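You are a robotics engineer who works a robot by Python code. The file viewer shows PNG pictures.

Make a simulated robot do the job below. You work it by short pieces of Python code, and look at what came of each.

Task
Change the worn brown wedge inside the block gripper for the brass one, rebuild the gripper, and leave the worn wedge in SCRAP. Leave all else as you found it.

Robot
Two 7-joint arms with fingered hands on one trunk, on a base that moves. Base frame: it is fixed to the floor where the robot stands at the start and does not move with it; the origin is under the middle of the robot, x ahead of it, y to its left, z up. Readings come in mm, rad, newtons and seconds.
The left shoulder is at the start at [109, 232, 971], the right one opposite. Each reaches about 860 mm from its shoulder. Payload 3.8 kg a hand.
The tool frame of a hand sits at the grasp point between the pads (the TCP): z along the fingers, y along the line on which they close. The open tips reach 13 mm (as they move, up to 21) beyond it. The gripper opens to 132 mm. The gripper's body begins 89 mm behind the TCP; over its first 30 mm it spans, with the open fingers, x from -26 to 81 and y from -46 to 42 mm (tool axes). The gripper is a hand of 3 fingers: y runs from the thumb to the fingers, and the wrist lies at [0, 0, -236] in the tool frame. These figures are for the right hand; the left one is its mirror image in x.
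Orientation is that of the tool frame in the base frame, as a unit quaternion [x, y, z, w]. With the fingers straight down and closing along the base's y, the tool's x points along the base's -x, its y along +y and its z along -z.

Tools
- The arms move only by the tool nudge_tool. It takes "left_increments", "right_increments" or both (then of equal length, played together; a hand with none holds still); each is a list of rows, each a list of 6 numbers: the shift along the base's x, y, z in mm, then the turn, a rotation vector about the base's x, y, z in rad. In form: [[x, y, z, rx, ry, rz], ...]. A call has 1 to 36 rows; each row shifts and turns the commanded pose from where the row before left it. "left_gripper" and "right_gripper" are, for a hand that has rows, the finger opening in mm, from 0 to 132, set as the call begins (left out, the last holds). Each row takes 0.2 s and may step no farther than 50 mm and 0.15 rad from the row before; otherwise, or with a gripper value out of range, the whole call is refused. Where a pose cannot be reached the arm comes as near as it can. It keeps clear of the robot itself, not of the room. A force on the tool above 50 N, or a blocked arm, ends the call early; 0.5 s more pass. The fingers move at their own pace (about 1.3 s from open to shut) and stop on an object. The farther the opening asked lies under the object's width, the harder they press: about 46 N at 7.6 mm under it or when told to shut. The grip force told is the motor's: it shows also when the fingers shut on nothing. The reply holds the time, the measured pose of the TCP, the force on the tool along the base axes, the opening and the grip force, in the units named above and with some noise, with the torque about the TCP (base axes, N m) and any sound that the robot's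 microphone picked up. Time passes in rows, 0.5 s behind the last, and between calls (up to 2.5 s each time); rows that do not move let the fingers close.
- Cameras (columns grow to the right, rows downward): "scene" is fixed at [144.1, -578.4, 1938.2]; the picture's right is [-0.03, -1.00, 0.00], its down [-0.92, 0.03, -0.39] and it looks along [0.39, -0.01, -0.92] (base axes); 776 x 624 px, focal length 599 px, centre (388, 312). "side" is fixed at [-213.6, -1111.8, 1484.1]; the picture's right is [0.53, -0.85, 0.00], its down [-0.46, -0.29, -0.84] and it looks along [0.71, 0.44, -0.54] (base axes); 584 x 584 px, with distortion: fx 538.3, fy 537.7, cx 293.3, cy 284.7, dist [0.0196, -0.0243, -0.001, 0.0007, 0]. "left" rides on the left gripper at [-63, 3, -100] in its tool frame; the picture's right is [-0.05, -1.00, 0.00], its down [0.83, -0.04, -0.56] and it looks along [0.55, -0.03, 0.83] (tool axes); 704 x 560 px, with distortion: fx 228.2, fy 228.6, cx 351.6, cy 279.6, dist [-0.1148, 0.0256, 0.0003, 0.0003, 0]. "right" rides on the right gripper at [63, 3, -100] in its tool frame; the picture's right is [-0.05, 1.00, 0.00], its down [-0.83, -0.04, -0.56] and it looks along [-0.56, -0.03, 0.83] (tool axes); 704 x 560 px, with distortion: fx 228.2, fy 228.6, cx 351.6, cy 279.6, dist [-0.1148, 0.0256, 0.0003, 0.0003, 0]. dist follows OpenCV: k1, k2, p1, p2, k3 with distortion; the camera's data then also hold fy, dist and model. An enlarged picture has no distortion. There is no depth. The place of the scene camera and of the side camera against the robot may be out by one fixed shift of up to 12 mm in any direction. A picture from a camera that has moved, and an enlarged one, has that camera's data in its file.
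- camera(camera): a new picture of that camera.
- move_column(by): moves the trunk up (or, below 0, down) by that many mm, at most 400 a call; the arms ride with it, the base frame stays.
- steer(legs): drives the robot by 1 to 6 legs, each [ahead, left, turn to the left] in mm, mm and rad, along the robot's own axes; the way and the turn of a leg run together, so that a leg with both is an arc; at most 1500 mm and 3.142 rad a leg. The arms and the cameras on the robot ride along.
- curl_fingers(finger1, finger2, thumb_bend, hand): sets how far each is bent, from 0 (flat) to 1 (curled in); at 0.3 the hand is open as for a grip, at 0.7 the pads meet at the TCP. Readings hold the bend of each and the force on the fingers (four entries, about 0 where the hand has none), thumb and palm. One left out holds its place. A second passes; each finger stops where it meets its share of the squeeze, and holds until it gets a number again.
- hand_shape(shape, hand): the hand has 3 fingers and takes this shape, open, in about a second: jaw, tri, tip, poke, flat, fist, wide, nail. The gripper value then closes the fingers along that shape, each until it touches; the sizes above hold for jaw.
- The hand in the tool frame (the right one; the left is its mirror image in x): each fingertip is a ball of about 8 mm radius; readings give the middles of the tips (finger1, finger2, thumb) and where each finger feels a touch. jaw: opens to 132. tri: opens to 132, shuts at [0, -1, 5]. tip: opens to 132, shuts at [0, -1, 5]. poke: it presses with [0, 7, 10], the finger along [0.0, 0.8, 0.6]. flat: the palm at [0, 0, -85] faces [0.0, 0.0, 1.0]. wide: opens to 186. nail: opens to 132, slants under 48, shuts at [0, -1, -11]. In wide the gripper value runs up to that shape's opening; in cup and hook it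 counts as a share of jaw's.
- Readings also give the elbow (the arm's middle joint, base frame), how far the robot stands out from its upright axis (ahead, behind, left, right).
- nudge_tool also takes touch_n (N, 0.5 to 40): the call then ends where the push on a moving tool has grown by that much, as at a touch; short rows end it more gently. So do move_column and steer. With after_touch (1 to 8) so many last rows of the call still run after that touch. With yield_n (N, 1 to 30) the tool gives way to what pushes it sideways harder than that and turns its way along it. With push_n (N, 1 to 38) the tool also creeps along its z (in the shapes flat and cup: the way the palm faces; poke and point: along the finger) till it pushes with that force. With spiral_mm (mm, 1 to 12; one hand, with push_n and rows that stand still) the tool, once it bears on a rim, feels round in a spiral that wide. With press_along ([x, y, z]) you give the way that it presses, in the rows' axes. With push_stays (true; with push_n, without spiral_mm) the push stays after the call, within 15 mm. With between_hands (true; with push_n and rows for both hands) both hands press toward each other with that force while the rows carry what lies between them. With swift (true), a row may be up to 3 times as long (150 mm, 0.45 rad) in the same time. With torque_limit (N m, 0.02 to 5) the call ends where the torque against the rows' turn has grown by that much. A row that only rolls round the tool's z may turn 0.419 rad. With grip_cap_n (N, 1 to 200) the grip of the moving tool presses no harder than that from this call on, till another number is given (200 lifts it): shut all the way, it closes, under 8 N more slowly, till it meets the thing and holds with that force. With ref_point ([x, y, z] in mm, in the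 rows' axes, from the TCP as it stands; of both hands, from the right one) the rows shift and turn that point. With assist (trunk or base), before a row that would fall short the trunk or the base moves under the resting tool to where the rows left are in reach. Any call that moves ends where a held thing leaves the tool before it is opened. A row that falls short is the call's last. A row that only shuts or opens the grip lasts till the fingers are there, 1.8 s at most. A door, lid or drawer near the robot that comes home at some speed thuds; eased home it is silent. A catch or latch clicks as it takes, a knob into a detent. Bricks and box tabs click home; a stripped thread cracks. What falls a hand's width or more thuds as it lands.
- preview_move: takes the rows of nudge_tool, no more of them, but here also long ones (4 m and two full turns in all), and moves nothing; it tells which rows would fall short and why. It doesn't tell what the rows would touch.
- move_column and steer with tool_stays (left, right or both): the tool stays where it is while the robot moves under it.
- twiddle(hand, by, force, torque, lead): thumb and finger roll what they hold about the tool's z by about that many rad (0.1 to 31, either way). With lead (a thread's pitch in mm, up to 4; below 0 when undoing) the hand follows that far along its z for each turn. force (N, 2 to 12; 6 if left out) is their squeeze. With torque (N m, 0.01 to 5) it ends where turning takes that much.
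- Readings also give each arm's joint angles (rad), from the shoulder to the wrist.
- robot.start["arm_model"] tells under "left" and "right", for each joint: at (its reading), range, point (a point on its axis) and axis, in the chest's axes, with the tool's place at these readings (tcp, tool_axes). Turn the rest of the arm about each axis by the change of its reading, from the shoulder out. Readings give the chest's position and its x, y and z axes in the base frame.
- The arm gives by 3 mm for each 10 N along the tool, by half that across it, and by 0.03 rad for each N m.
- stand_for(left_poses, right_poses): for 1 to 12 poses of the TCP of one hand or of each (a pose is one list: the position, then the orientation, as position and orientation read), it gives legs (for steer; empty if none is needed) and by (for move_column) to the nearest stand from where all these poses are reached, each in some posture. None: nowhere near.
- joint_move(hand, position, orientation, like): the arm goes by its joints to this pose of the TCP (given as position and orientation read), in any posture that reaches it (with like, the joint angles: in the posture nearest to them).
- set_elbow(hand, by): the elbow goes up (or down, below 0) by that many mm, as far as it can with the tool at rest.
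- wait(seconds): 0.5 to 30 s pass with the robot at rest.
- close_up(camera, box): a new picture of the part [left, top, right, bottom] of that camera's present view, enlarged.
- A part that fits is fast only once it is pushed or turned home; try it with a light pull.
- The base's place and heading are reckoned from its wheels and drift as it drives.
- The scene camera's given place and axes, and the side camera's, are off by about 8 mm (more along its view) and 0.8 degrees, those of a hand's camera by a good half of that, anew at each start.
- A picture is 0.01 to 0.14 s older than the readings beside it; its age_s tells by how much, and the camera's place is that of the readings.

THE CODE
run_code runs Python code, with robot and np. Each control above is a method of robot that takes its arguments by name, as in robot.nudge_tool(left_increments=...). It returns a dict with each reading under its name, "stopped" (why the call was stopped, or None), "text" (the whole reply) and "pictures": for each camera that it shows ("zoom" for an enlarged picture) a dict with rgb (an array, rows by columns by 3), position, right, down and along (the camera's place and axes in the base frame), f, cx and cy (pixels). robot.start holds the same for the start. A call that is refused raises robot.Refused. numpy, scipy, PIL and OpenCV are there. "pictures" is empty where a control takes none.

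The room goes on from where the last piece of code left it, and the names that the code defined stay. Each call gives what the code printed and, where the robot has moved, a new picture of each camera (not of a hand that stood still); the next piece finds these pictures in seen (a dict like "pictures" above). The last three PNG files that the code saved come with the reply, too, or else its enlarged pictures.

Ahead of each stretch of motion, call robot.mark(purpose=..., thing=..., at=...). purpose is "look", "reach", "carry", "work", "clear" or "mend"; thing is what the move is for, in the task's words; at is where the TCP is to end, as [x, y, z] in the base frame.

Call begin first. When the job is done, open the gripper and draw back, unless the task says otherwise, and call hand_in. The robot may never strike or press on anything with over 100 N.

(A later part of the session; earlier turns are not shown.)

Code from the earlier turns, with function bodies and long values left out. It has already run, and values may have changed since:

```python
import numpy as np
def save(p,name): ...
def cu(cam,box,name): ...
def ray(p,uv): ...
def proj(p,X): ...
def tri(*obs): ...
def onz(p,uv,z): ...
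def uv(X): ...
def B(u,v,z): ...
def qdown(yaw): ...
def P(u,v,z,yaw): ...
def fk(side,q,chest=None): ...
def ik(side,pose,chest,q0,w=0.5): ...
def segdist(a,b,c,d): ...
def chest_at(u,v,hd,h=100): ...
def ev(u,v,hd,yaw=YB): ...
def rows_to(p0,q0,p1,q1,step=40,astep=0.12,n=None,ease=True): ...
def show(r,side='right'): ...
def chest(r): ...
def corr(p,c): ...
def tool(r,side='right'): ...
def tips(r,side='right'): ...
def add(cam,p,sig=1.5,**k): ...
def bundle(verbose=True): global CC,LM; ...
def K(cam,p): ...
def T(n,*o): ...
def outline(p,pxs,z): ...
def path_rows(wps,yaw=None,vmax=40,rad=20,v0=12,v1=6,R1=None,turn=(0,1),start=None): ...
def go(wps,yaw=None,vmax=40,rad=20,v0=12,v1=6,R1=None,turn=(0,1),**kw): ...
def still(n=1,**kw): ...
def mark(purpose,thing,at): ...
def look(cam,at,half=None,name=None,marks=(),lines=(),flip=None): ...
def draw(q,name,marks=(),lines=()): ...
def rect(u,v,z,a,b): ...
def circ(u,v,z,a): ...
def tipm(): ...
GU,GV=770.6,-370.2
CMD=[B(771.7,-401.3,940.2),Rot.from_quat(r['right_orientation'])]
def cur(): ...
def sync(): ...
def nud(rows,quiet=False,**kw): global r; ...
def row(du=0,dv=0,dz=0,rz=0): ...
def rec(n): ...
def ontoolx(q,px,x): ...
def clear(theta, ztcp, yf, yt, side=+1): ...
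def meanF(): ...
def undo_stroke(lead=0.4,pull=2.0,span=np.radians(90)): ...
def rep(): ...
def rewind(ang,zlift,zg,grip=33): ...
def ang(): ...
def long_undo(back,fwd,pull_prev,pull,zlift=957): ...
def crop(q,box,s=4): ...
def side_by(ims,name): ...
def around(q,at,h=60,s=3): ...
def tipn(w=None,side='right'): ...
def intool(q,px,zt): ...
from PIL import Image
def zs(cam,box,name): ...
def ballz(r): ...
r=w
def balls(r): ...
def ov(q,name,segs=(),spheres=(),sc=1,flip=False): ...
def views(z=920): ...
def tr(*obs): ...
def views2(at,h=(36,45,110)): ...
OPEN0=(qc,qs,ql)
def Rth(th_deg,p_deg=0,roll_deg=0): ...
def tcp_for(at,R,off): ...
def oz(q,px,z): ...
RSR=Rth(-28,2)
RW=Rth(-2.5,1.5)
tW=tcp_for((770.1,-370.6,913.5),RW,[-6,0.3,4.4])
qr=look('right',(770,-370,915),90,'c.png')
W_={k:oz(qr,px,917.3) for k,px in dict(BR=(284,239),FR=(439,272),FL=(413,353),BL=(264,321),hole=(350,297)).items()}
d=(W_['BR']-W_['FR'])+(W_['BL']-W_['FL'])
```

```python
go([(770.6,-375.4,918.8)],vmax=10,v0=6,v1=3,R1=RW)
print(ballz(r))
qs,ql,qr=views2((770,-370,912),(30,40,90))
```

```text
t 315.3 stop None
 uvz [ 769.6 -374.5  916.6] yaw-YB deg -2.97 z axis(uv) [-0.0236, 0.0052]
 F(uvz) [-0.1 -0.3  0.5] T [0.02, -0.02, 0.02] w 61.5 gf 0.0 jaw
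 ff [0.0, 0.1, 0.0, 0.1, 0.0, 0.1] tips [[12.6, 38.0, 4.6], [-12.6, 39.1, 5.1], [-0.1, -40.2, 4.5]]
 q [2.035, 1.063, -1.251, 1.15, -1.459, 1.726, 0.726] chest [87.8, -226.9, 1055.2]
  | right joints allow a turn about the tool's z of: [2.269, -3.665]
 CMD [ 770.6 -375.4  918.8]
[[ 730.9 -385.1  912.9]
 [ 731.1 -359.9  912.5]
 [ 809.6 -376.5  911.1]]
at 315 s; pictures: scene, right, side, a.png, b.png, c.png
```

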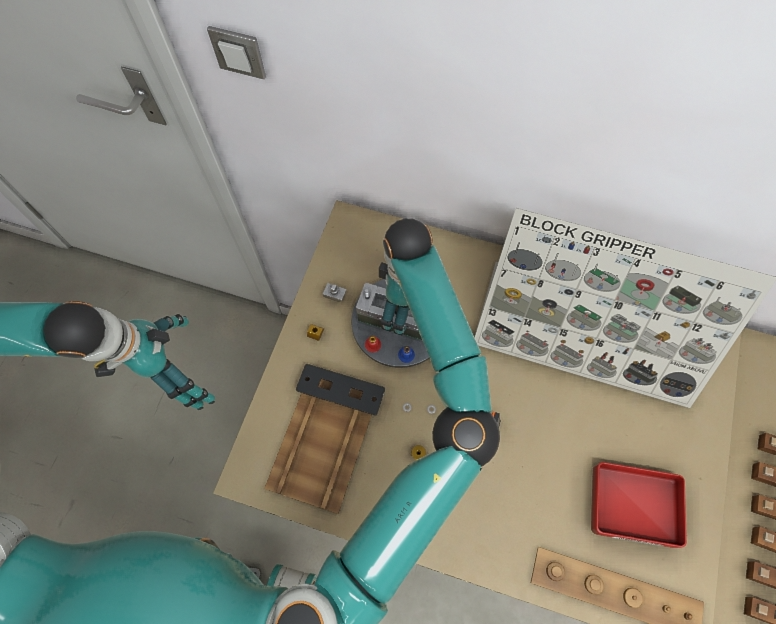

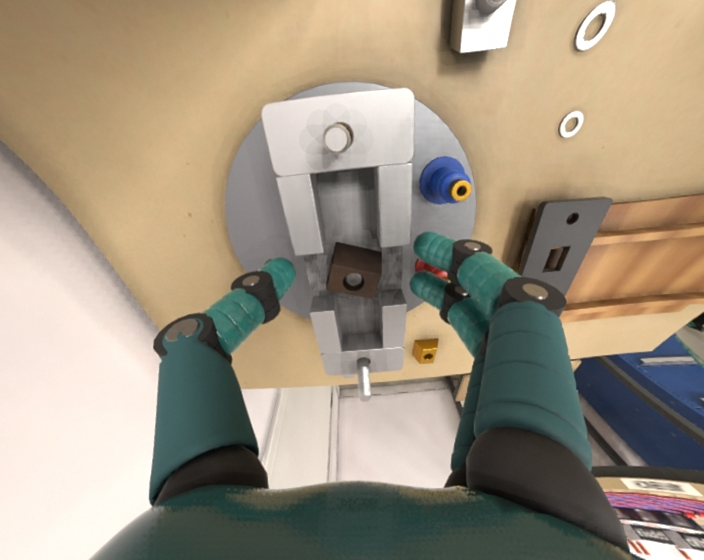

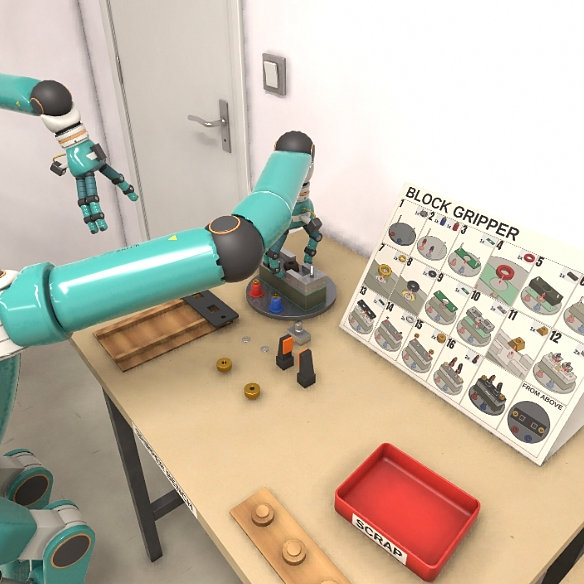

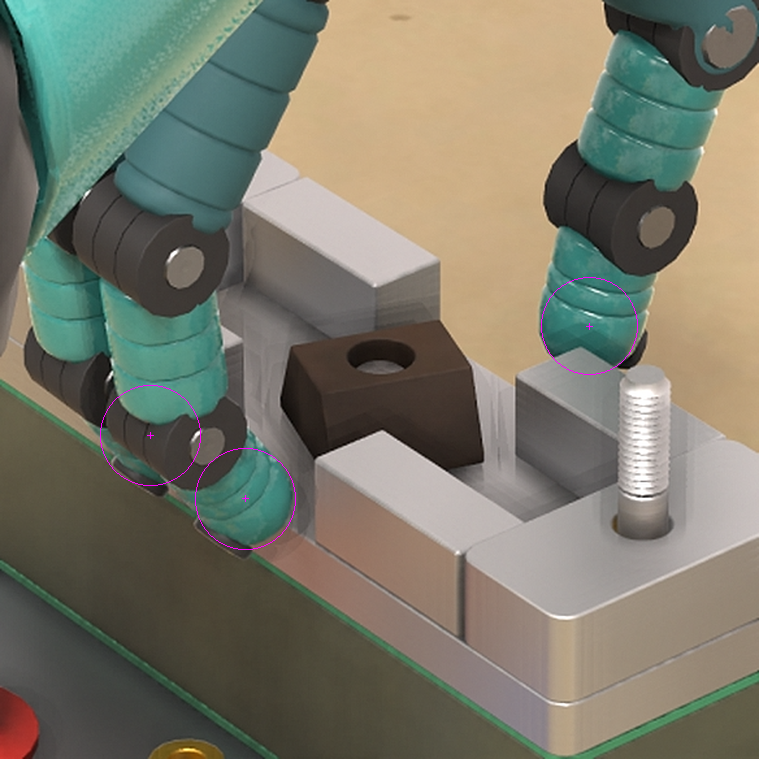

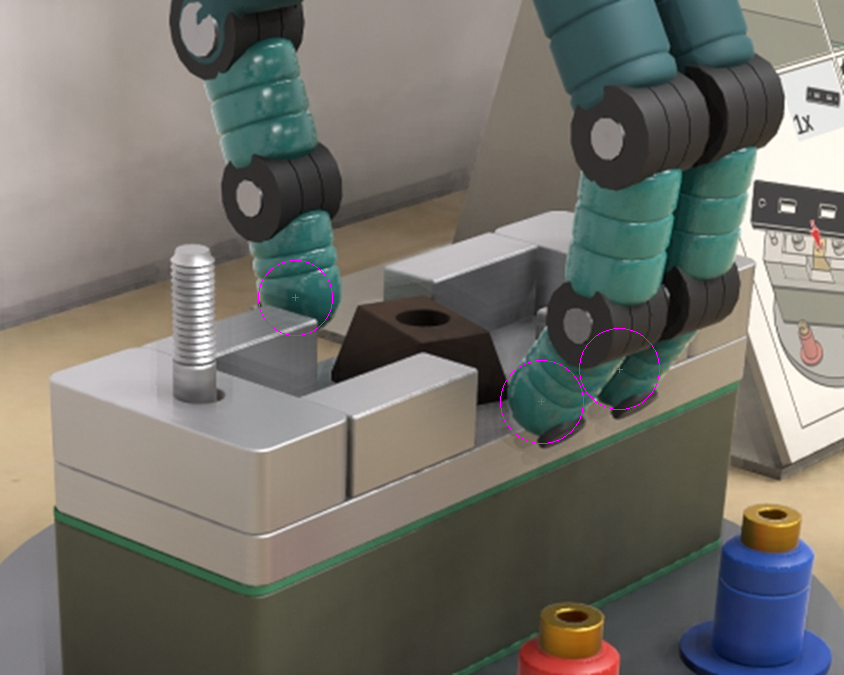

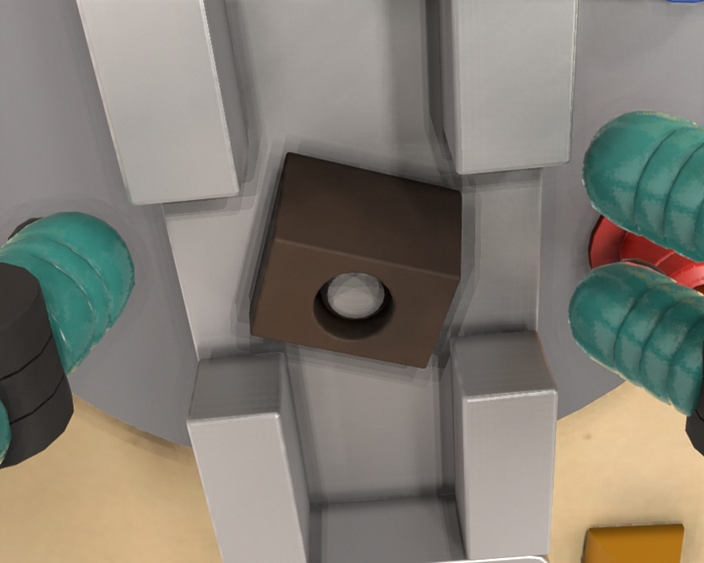

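```python
nud([row(du=0.3,dv=-0.4,dz=1.0)],quiet=True,grip_cap_n=10); print(ballz(r))
r=robot.curl_fingers(finger2=0.72,thumb_bend=0.72,hand='right'); show(r)
print(ballz(r), r['right_bend'])
qs,ql,qr=views2((770,-370,912),(30,40,90))
```

```text
[[ 731.  -386.6  913.4]
 [ 731.2 -361.4  913. ]
 [ 809.7 -378.   911.6]]
t 317.2 stop None
 uvz [ 769.7 -375.8  917.2] yaw-YB deg -2.97 z axis(uv) [-0.0236, 0.0052]
 F(uvz) [ 0.4  0.  -0.2] T [-0.02, 0.03, 0.0] w 44.0 gf 0.5 fingers
 ff [0.0, 0.0, 0.0, 0.1, 0.8, 0.0] tips [[12.6, 38.0, 4.6], [-11.8, 21.6, 5.6], [-0.2, -20.0, 5.7]]
 q [2.037, 1.063, -1.251, 1.148, -1.459, 1.728, 0.724] chest [87.8, -226.8, 1055.2]
  | left_mean force: [-0.16, 0.03, -0.11]
  | right_mean force: [-0.36, -0.04, 0.02]
  | right_touch: [-, -, [-1.6, -12.3, 5.1]]
[[ 731.  -386.4  913.5]
 [ 748.6 -362.8  912.2]
 [ 789.5 -376.6  911. ]] [0.52, 0.61, 0.65]
at 317 s; pictures: scene, right, side, a.png, b.png, c.png
```

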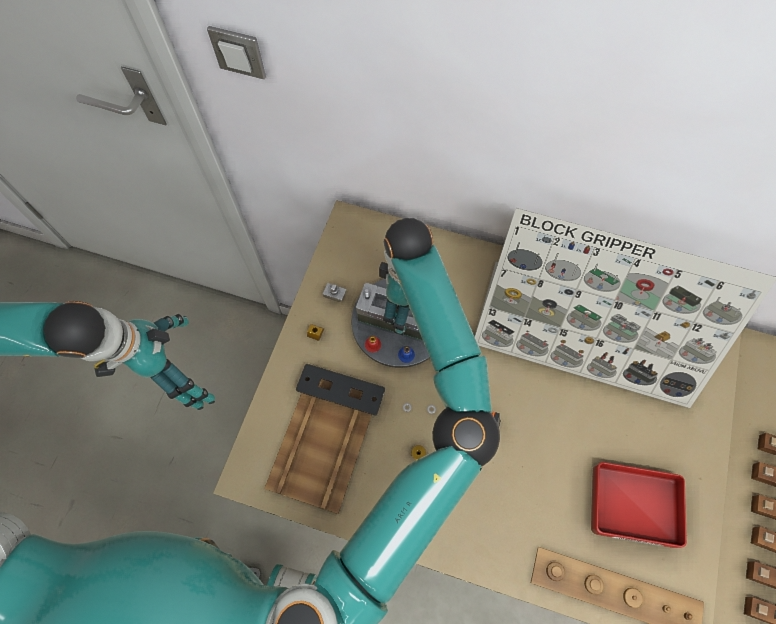

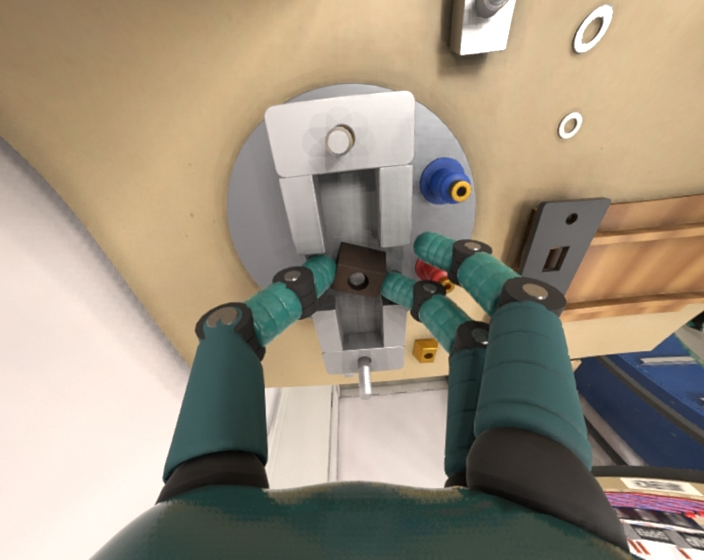

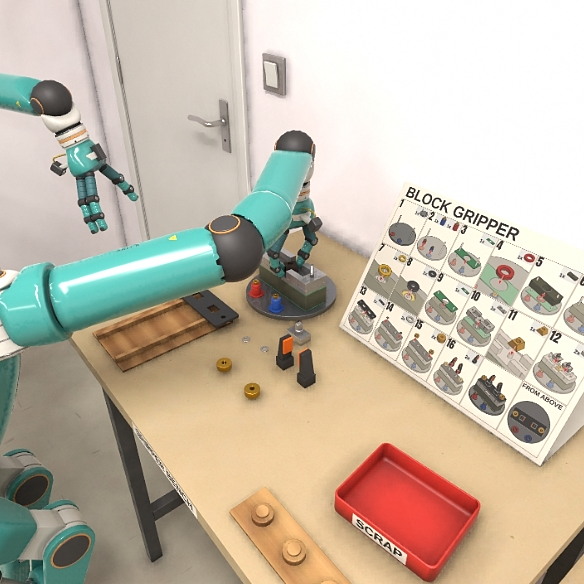

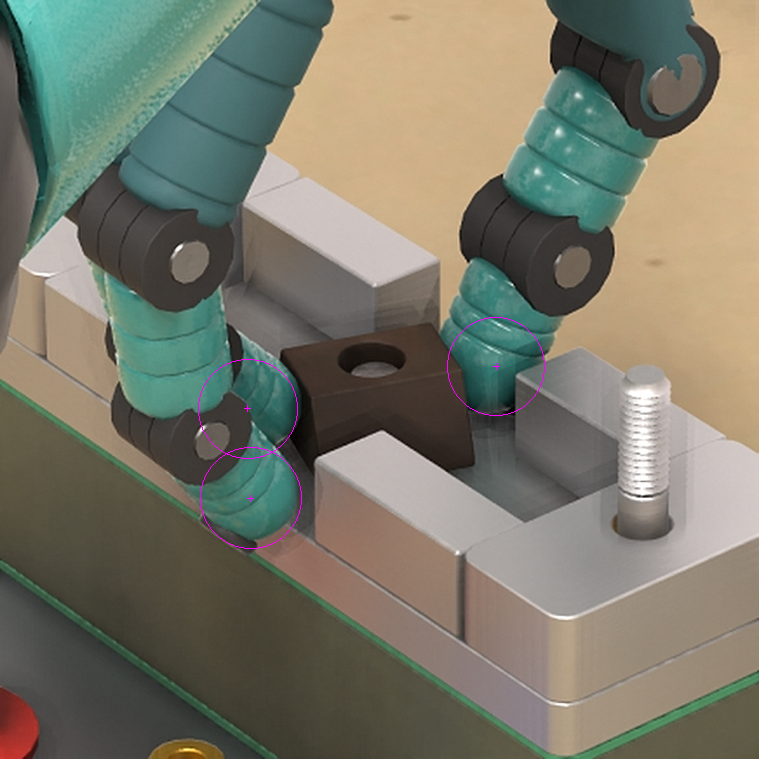

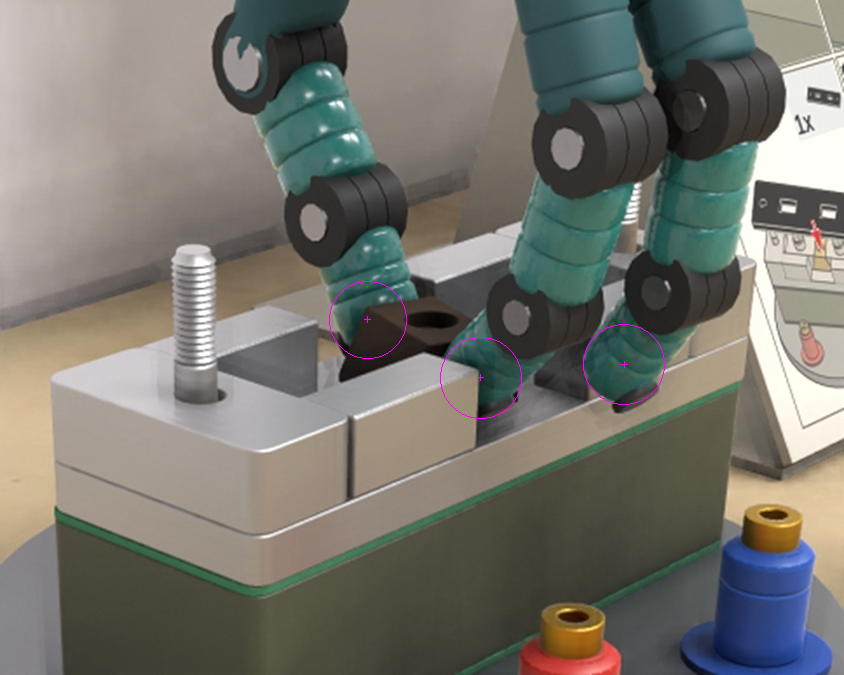

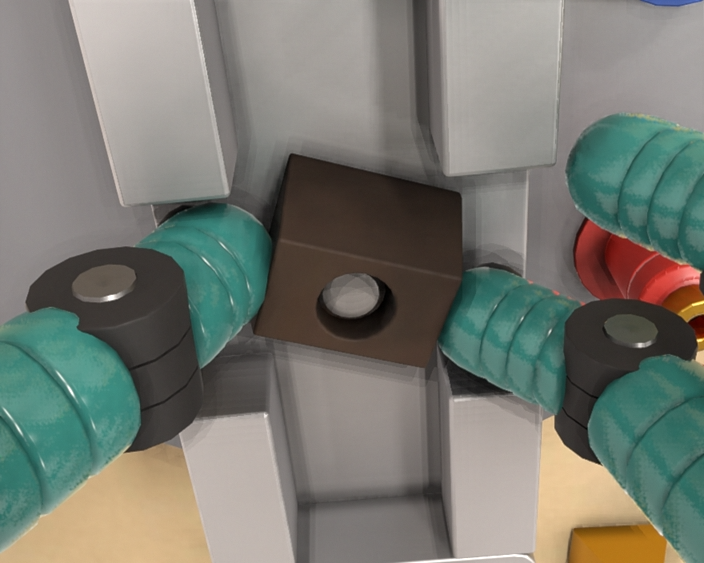

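```python
r=robot.wait(seconds=0.5); show(r)
if r['right_finger forces'][1]>2 and r['right_finger forces'][4]>2:
    mark('carry','worn brown wedge',(562,-855,858))
    nud([row(dz=2),row(dz=3),row(dz=4),row(dz=5),row(dz=6),row(dz=6)])
qs,ql,qr=views2((770,-370,922),(30,40,90))
```

```text
t 317.9 stop None
 uvz [ 770.8 -376.   918.8] yaw-YB deg -2.97 z axis(uv) [-0.022, 0.004]
 F(uvz) [ 2.5 -1.2  1.6] T [0.02, 0.03, -0.03] w 40.7 gf 4.9 fingers
 ff [0.0, 3.8, 0.1, 0.1, 6.5, 0.0] tips [[12.6, 38.0, 4.6], [-12.1, 21.1, 7.3], [0.6, -15.7, 6.6]]
 q [2.039, 1.061, -1.25, 1.143, -1.459, 1.73, 0.721] chest [87.9, -226.9, 1055.2]
  | left_mean force: [-0.14, -0.36, -0.24]
  | right_mean force: [2.37, -1.54, 1.24]
  | right_touch: [-, [-10.0, 14.7, 7.4], [-1.2, -10.6, 5.7]]
t 319.4 stop None
 uvz [ 770.2 -375.1  944.3] yaw-YB deg -2.97 z axis(uv) [-0.0236, 0.0052]
 F(uvz) [-0.5  0.8 -1.2] T [0.04, -0.01, 0.0] w 39.2 gf 5.3 fingers
 ff [0.0, 5.0, 0.1, 0.0, 4.9, 0.0] tips [[12.6, 38.0, 4.6], [-12.1, 21.8, 7.7], [0.1, -14.3, 5.0]]
 q [2.08, 1.054, -1.243, 1.108, -1.452, 1.777, 0.709] chest [87.8, -226.8, 1055.2]
  | right_touch: [-, [-9.7, 15.8, 7.2], [-1.9, -7.9, 5.6]]
  | right joints allow a turn about the tool's z of: [2.269, -3.665]
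 CMD [ 770.9 -375.8  945.8]
at 319 s; pictures: scene, right, side, a.png, b.png, c.png
```

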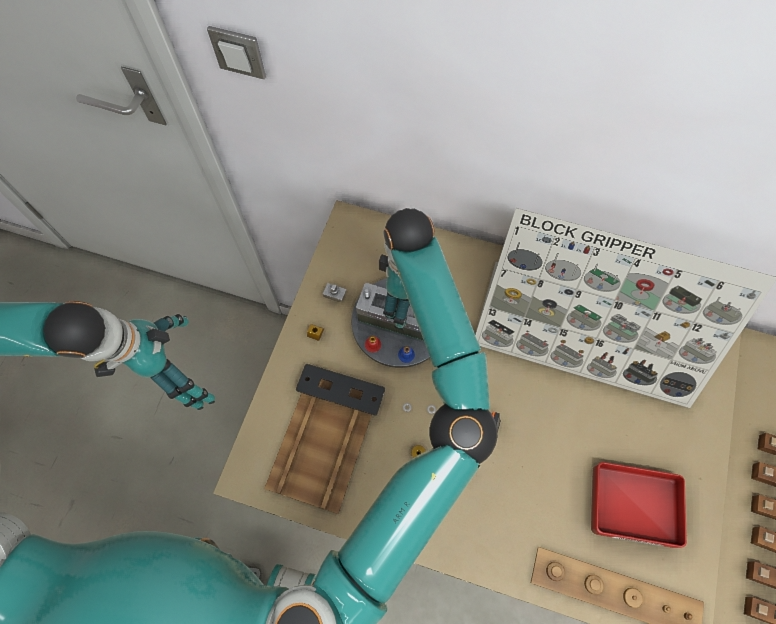

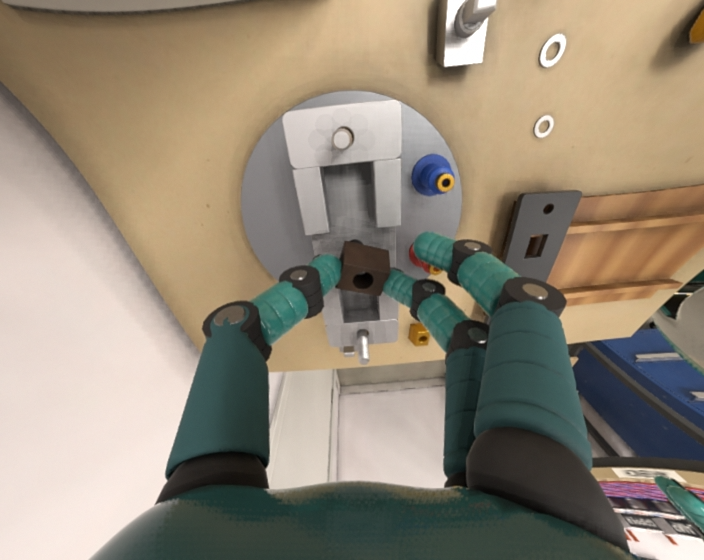

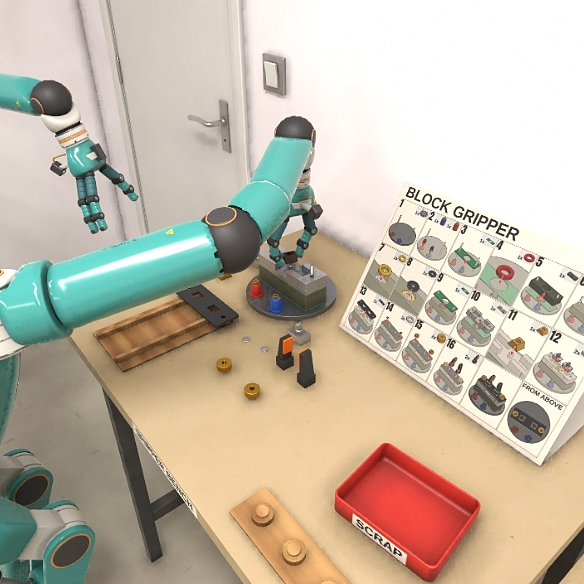

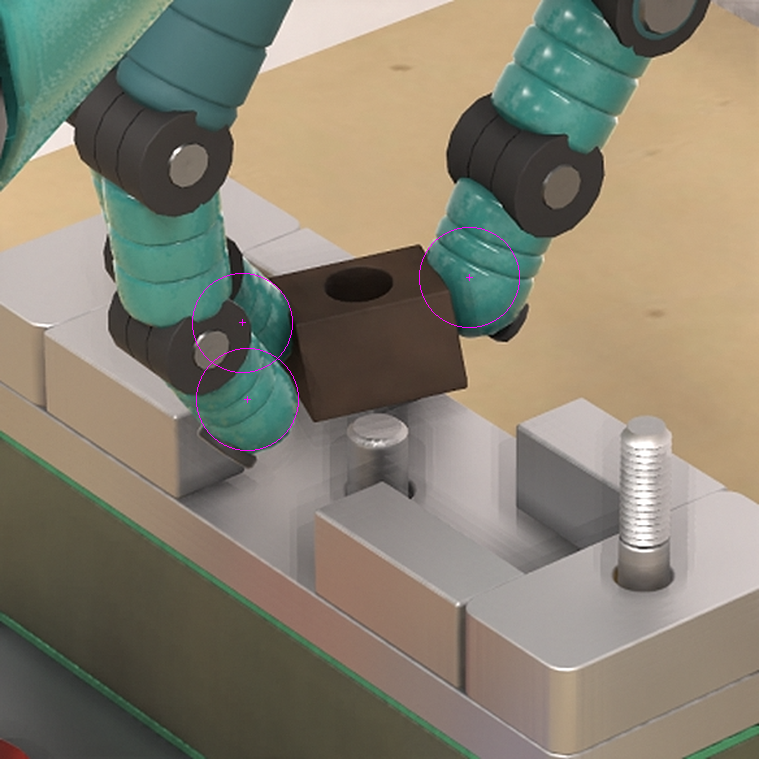

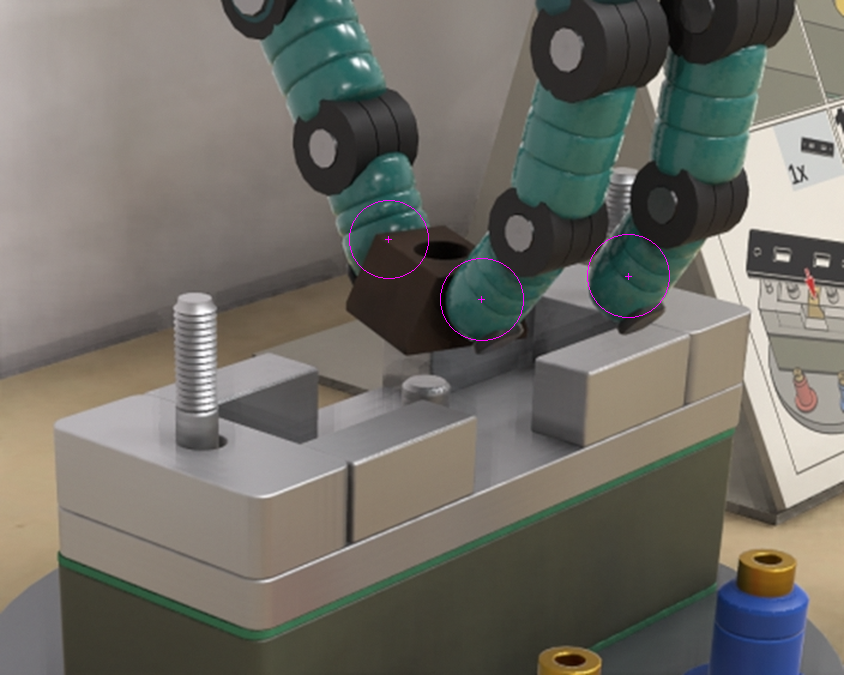

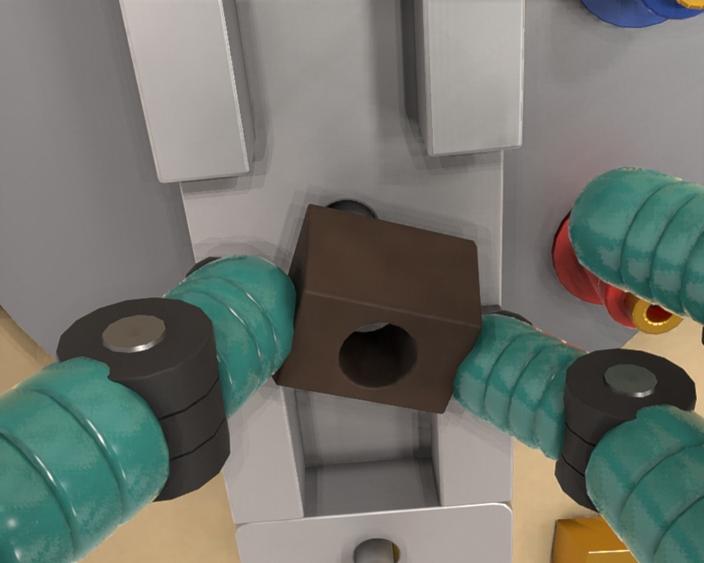

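```python
qc=look('scene',(562,-855,860),70,'x.png')
wps=[(770.9,-375.8,975),(640,-520,970),(562,-850,940),(562,-850,868)]
rows=path_rows(wps,vmax=40,rad=30,v0=10,v1=6,R1=RW)
rows=rows[0] if isinstance(rows,tuple) else rows
pv=robot.preview_move(right_increments=[list(map(float,x)) for x in rows]); print(len(rows), pv['text'][:600])
```

```text
19 every row is in reach
right fingertips at the last pose, as now bent (base frame): [[211.0, -984.0, 862.0], [235.0, -967.0, 859.0], [265.0, -992.0, 861.0]]
at 319 s; pictures: scene, side, x.png
```

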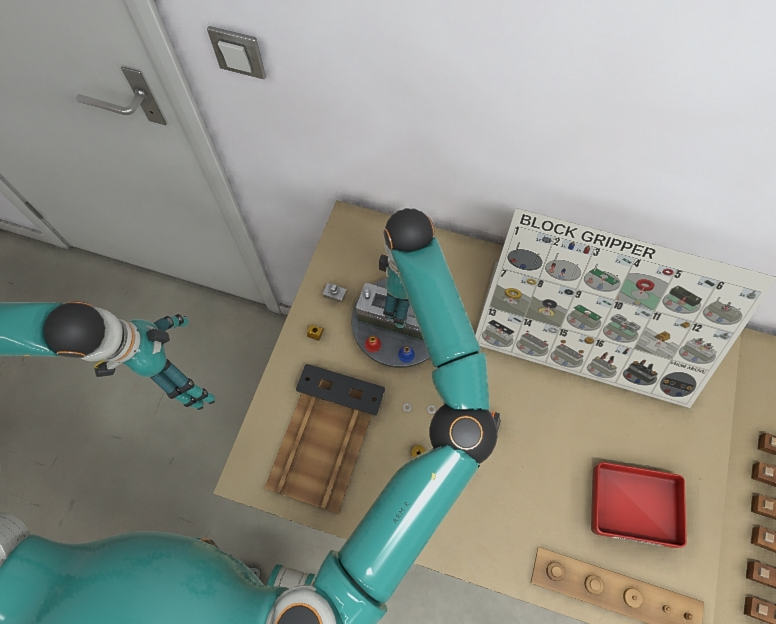

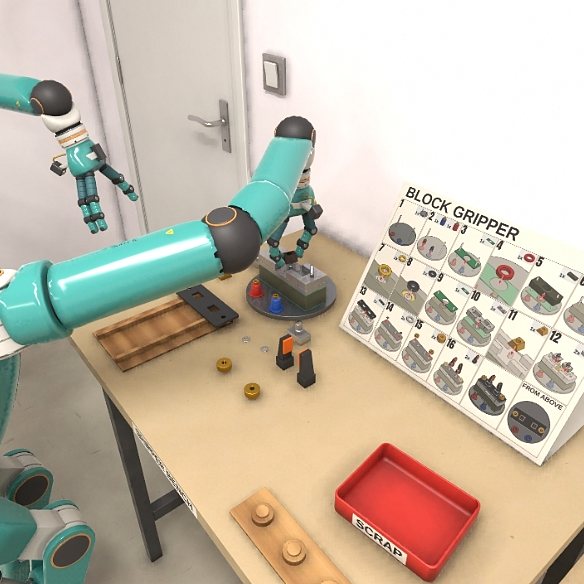

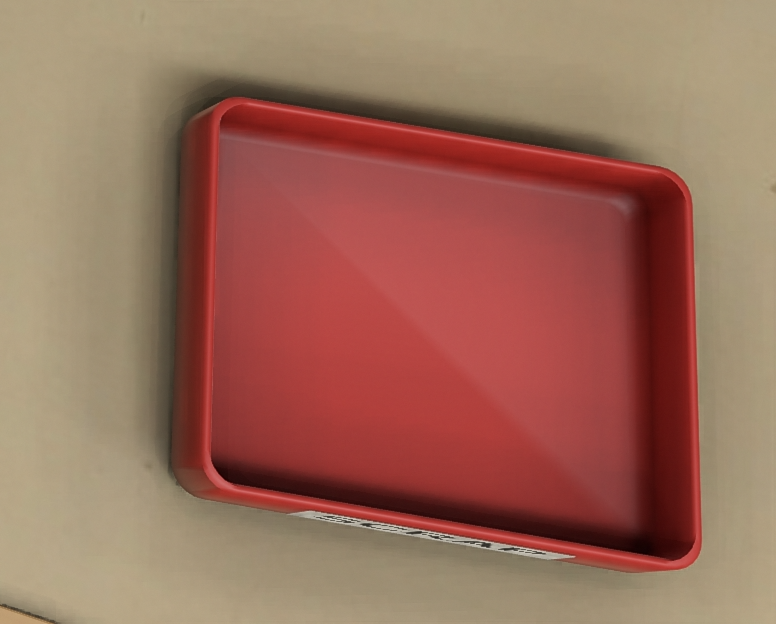

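```python
cs=[oz(qc,p,870) for p in [(215,95),(692,170),(702,572),(203,492)]]; print(cs); cen=np.mean(cs,0); print(cen)
tu,tv=float(cen[0]+10),float(cen[1])
mark('carry','worn brown wedge',(tu,tv,858))
go([(770.9,-375.8,975),(640,-520,970),(tu,tv,940),(tu,tv,868)],vmax=40,rad=30,v0=10,v1=6,R1=RW)
if r['stopped'] is None:
    nud([row(dz=-3)]*2+[row(dz=-1.5)]*6,touch_n=2.5)
qs=look('side',(tu,tv,860),70,'a.png'); qr=look('right',(tu,tv,850),150,'c.png')
```

```text
[array([ 609.7, -789. ,  870. ]), array([ 632.4, -937. ,  870. ]), array([ 513.2, -953.9,  870. ]), array([ 490., -806.,  870.])]
[ 561.3 -871.5  870. ]
t 323.7 stop None
 uvz [ 570.  -870.6  864.9] yaw-YB deg -2.91 z axis(uv) [-0.0256, -0.0008]
 F(uvz) [ 0.5 -0.  -0.8] T [-0.02, -0.02, 0.0] w 39.3 gf 4.7 fingers
 ff [0.0, 4.8, 0.0, 0.0, 4.8, 0.0] tips [[12.6, 38.0, 4.6], [-12.1, 21.8, 7.7], [0.1, -14.3, 5.0]]
 q [1.534, 1.927, -1.407, 0.979, -1.122, 1.456, -0.414] chest [88.5, -226.5, 1051.2]
  | right_touch: [-, [-10.0, 17.6, 7.1], [-1.6, -9.1, 5.8]]
  | right joints allow a turn about the tool's z of: [3.316, -2.443]
 CMD [ 571.3 -871.5  868. ]
t 324.9 stop stopped in row 4 (right hand): the force on the tool changed by as much as was asked; the commanded pose now lies on the row's line, as far along as the tool got
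 uvz [ 570.7 -871.   860.7] yaw-YB deg -2.81 z axis(uv) [-0.0248, 0.0036]
 F(uvz) [-0.1  0.6 -0.6] T [0.01, 0.05, 0.0] w 39.3 gf 4.7 fingers
 ff [0.1, 4.8, 0.0, 0.0, 4.9, 0.1] tips [[12.6, 38.0, 4.6], [-12.1, 21.8, 7.7], [-0.1, -14.2, 4.5]]
 q [1.524, 1.922, -1.412, 0.977, -1.115, 1.443, -0.417] chest [88.5, -226.5, 1051.2]
  | right_touch: [-, [-10.3, 16.1, 6.9], [-2.3, -8.2, 6.0]]
  | right joints allow a turn about the tool's z of: [3.316, -2.443]
  | stopped in row 4 (right hand): the force on the tool changed by as much as was asked; the commanded pose now lies on the row's line, as far along as the tool got
 CMD [ 570.7 -871.   860.7]
at 325 s; pictures: scene, right, side, a.png, c.png
```

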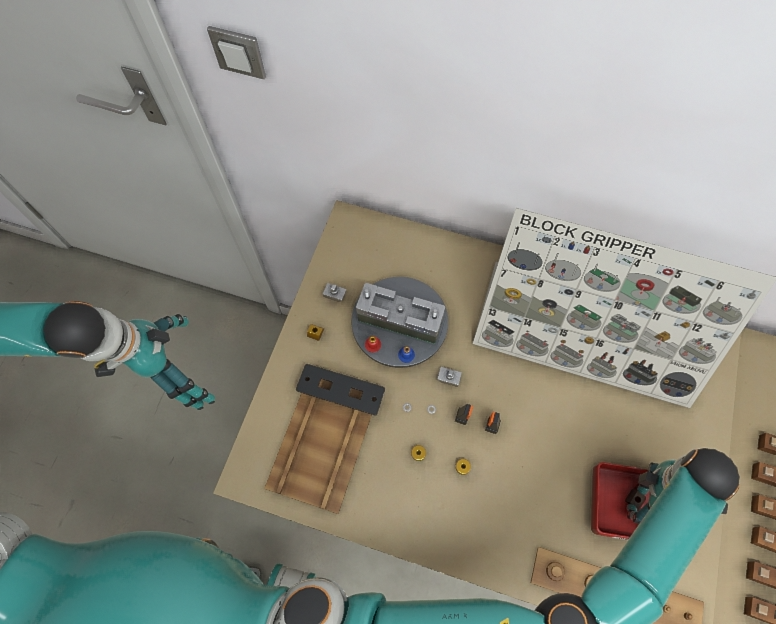

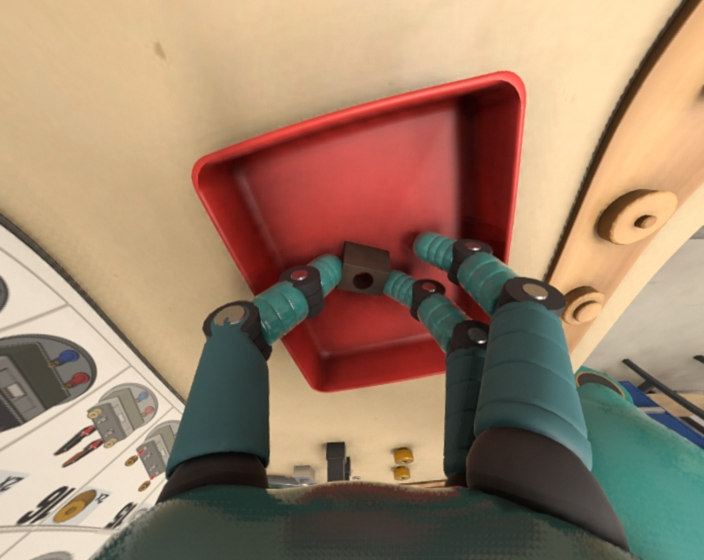

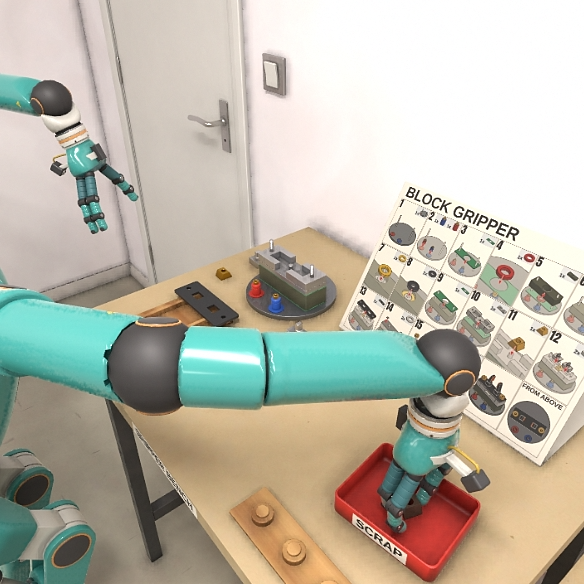

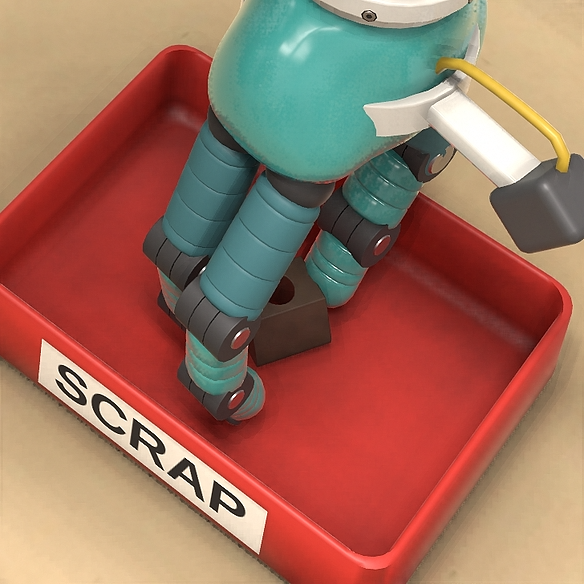

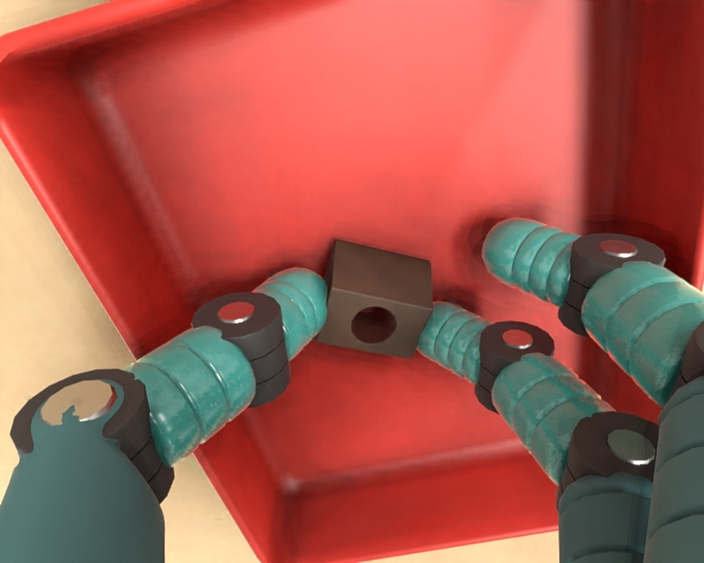

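```python
qc=look('scene',(698,-218,848),20,'a.png')
qs=look('side',(698,-218,848),18,'b.png')
ql=look('left',(698,-218,848),30,'c.png')
EM=(look('scene',(GU,GV,915),45,'x.png'),look('side',(GU,GV,915),40,'x.png'),look('left',(GU,GV,915),55,'x.png'))
for q_,n_ in zip((qc,qs,ql),'abc'): Image.fromarray(q_['rgb']).save(n_+'.png')
```

```text
at 325 s; pictures: a.png, b.png, c.png
```

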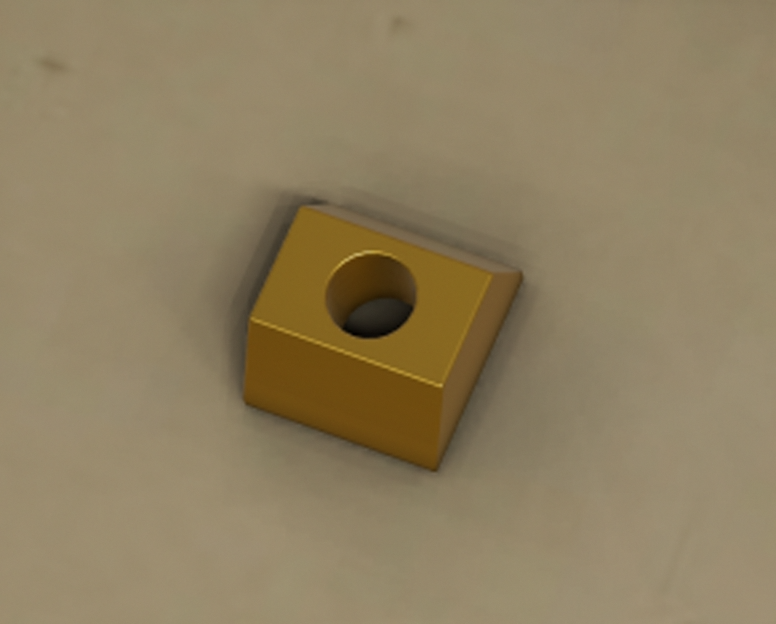

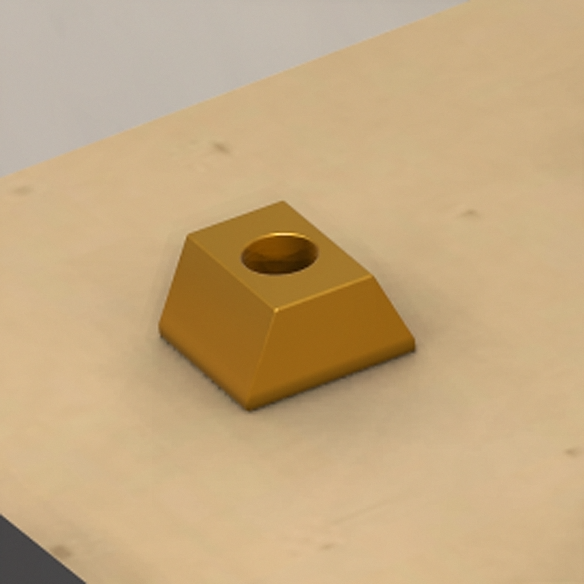

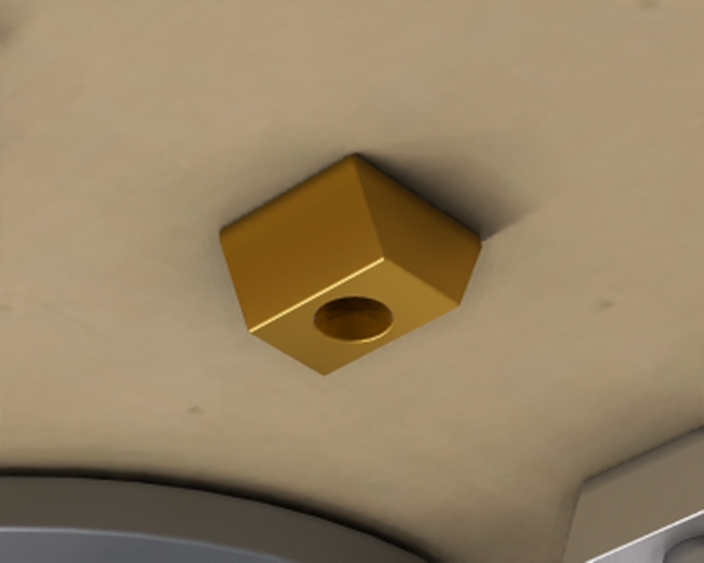

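```python
BW={}
for k,o in dict(FL=((qc,(251,320)),(qs,(189,238)),(ql,(383,259))),FR=((qc,(442,386)),(qs,(276,311)),(ql,(250,331))),BR=((qc,(490,273)),(qs,(372,278)),(ql,(324,375))),BL=((qc,(302,207)),(qs,(283,201)),(ql,(459,305))),hole=((qc,(371,295)),(qs,(280,254)),(ql,(353,319))),
   bFL=((qc,(245,403)),(qs,(160,334)),(ql,(355,153))),bFR=((qc,(436,470)),(qs,(250,409)),(ql,(220,233))),bBR=((qc,(523,277)),(qs,(414,349)))).items():
    BW[k],res=tr(*o); print(k,BW[k],res)
d=(BW['FL']-BW['FR'])+(BW['BL']-BW['BR']); print('long axis',np.degrees(np.arctan2(d[1],d[0])),np.linalg.norm(d)/2)
d=(BW['BL']-BW['FL'])+(BW['BR']-BW['FR']); print('short',np.degrees(np.arctan2(d[1],d[0])),np.linalg.norm(d)/2)
for q_,n_ in zip(EM,'abc'): Image.fromarray(q_['rgb']).save(n_+'.png')
```

```text
FL [ 690.4 -205.1  854.6] [[2.9, 0.7], [-1.3, -1.5], [1.0, -1.2]]
FR [ 689.2 -230.3  854.7] [[1.2, 1.2], [-0.5, -0.6], [1.1, -0.1]]
BR [ 704.9 -231.   854.7] [[3.2, 2.6], [-1.1, -1.8], [2.2, -0.7]]
BL [ 706.2 -205.6  854.8] [[1.3, 1.0], [-1.0, 0.2], [1.6, 0.7]]
hole [ 697.7 -218.   854.9] [[1.8, 1.5], [-1.2, -0.0], [2.0, 0.6]]
bFL [ 684.7 -204.3  839.9] [[1.5, 0.3], [-0.9, -0.4], [0.7, -0.3]]
bFR [ 683.4 -230.2  840.4] [[2.7, 0.7], [-2.0, -0.3], [1.7, 0.1]]
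bBR [ 710.9 -231.2  840. ] [[0.4, -0.4], [-0.5, 0.2]]
long axis 87.17148088891993 25.330860624937333
short -2.1816414035514455 15.761741655032923
at 325 s; pictures: a.png, b.png, c.png
```

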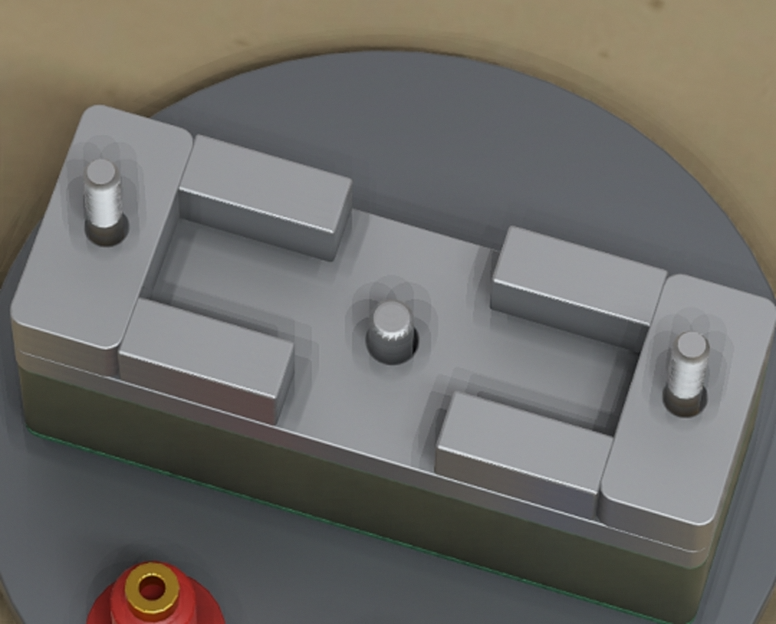

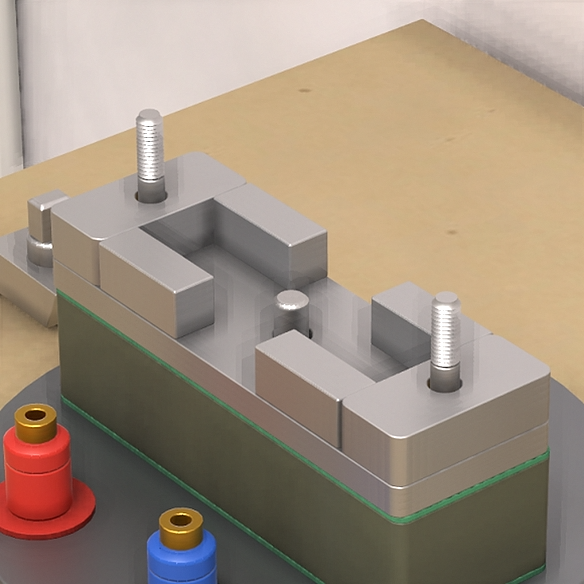

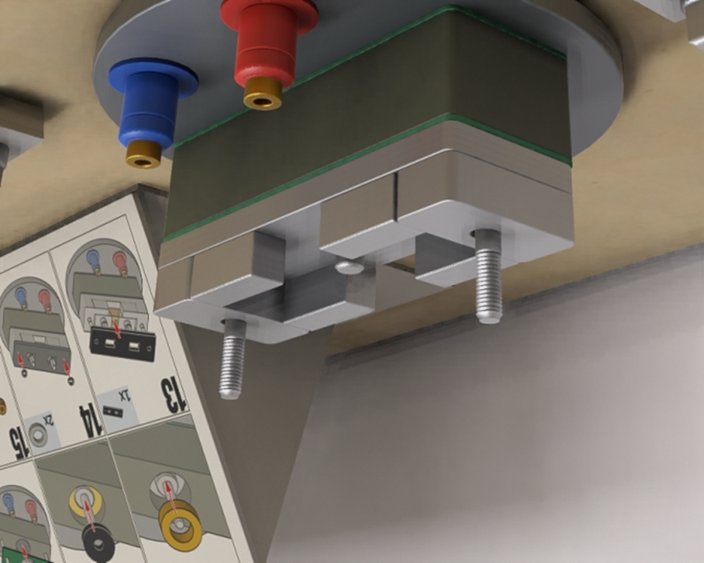

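```python
ROD,res=tr((EM[0],(392,317)),(EM[1],(291,298)),(EM[2],(349,268))); print('rod',ROD,res)
mark('clear','worn brown wedge',(570.7,-871,900))
nud([row(),row()],grip=44,quiet=True); print(r['right_shape'],r['right_fingertips'],r['right_finger forces'])
RB=Rth(87.5,1.5)
tB=tcp_for((697.7,-218.0,850.5),RB,[0,0.5,4.5]); print(tB)
mark('reach','brass wedge',tuple(tB))
go([(570.7,-871,950),(620,-560,965),(tB[0],tB[1],935),(tB[0],tB[1],878)],vmax=48,rad=35,v0=12,v1=6,R1=RB,turn=(0.2,0.9))
qs,ql,qr=views2((698,-218,858),(30,45,80))
```

```text
rod [ 769.2 -370.7  913.8] [[0.3, 2.5], [-0.1, 0.6], [1.7, 1.2]]
jaw [[12.6, 30.5, 4.8], [-11.8, 28.8, 5.0], [0.3, -30.9, 4.1]] [0.1, 0.0, 0.1, 0.0, 0.6, 0.0]
[ 697.7 -217.4  855. ]
t 331.8 stop None
 uvz [ 697.8 -217.2  878.4] yaw-YB deg 87.53 z axis(uv) [-0.0024, -0.0246]
 F(uvz) [ 0.  -0.4  0.2] T [0.0, 0.03, 0.01] w 43.8 gf 0.0 jaw
 ff [0.0, 0.0, 0.1, 0.0, 0.0, 0.0] tips [[12.6, 30.5, 4.8], [-12.3, 29.5, 5.2], [0.3, -30.9, 4.1]]
 q [2.016, 0.831, -1.21, 1.408, -1.531, 1.702, -0.382] chest [88.4, -226.5, 1051.7]
  | right joints allow a turn about the tool's z of: [3.316, -2.618]
 CMD [ 697.7 -217.4  878. ]
at 332 s; pictures: scene, right, side, a.png, b.png, c.png
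```

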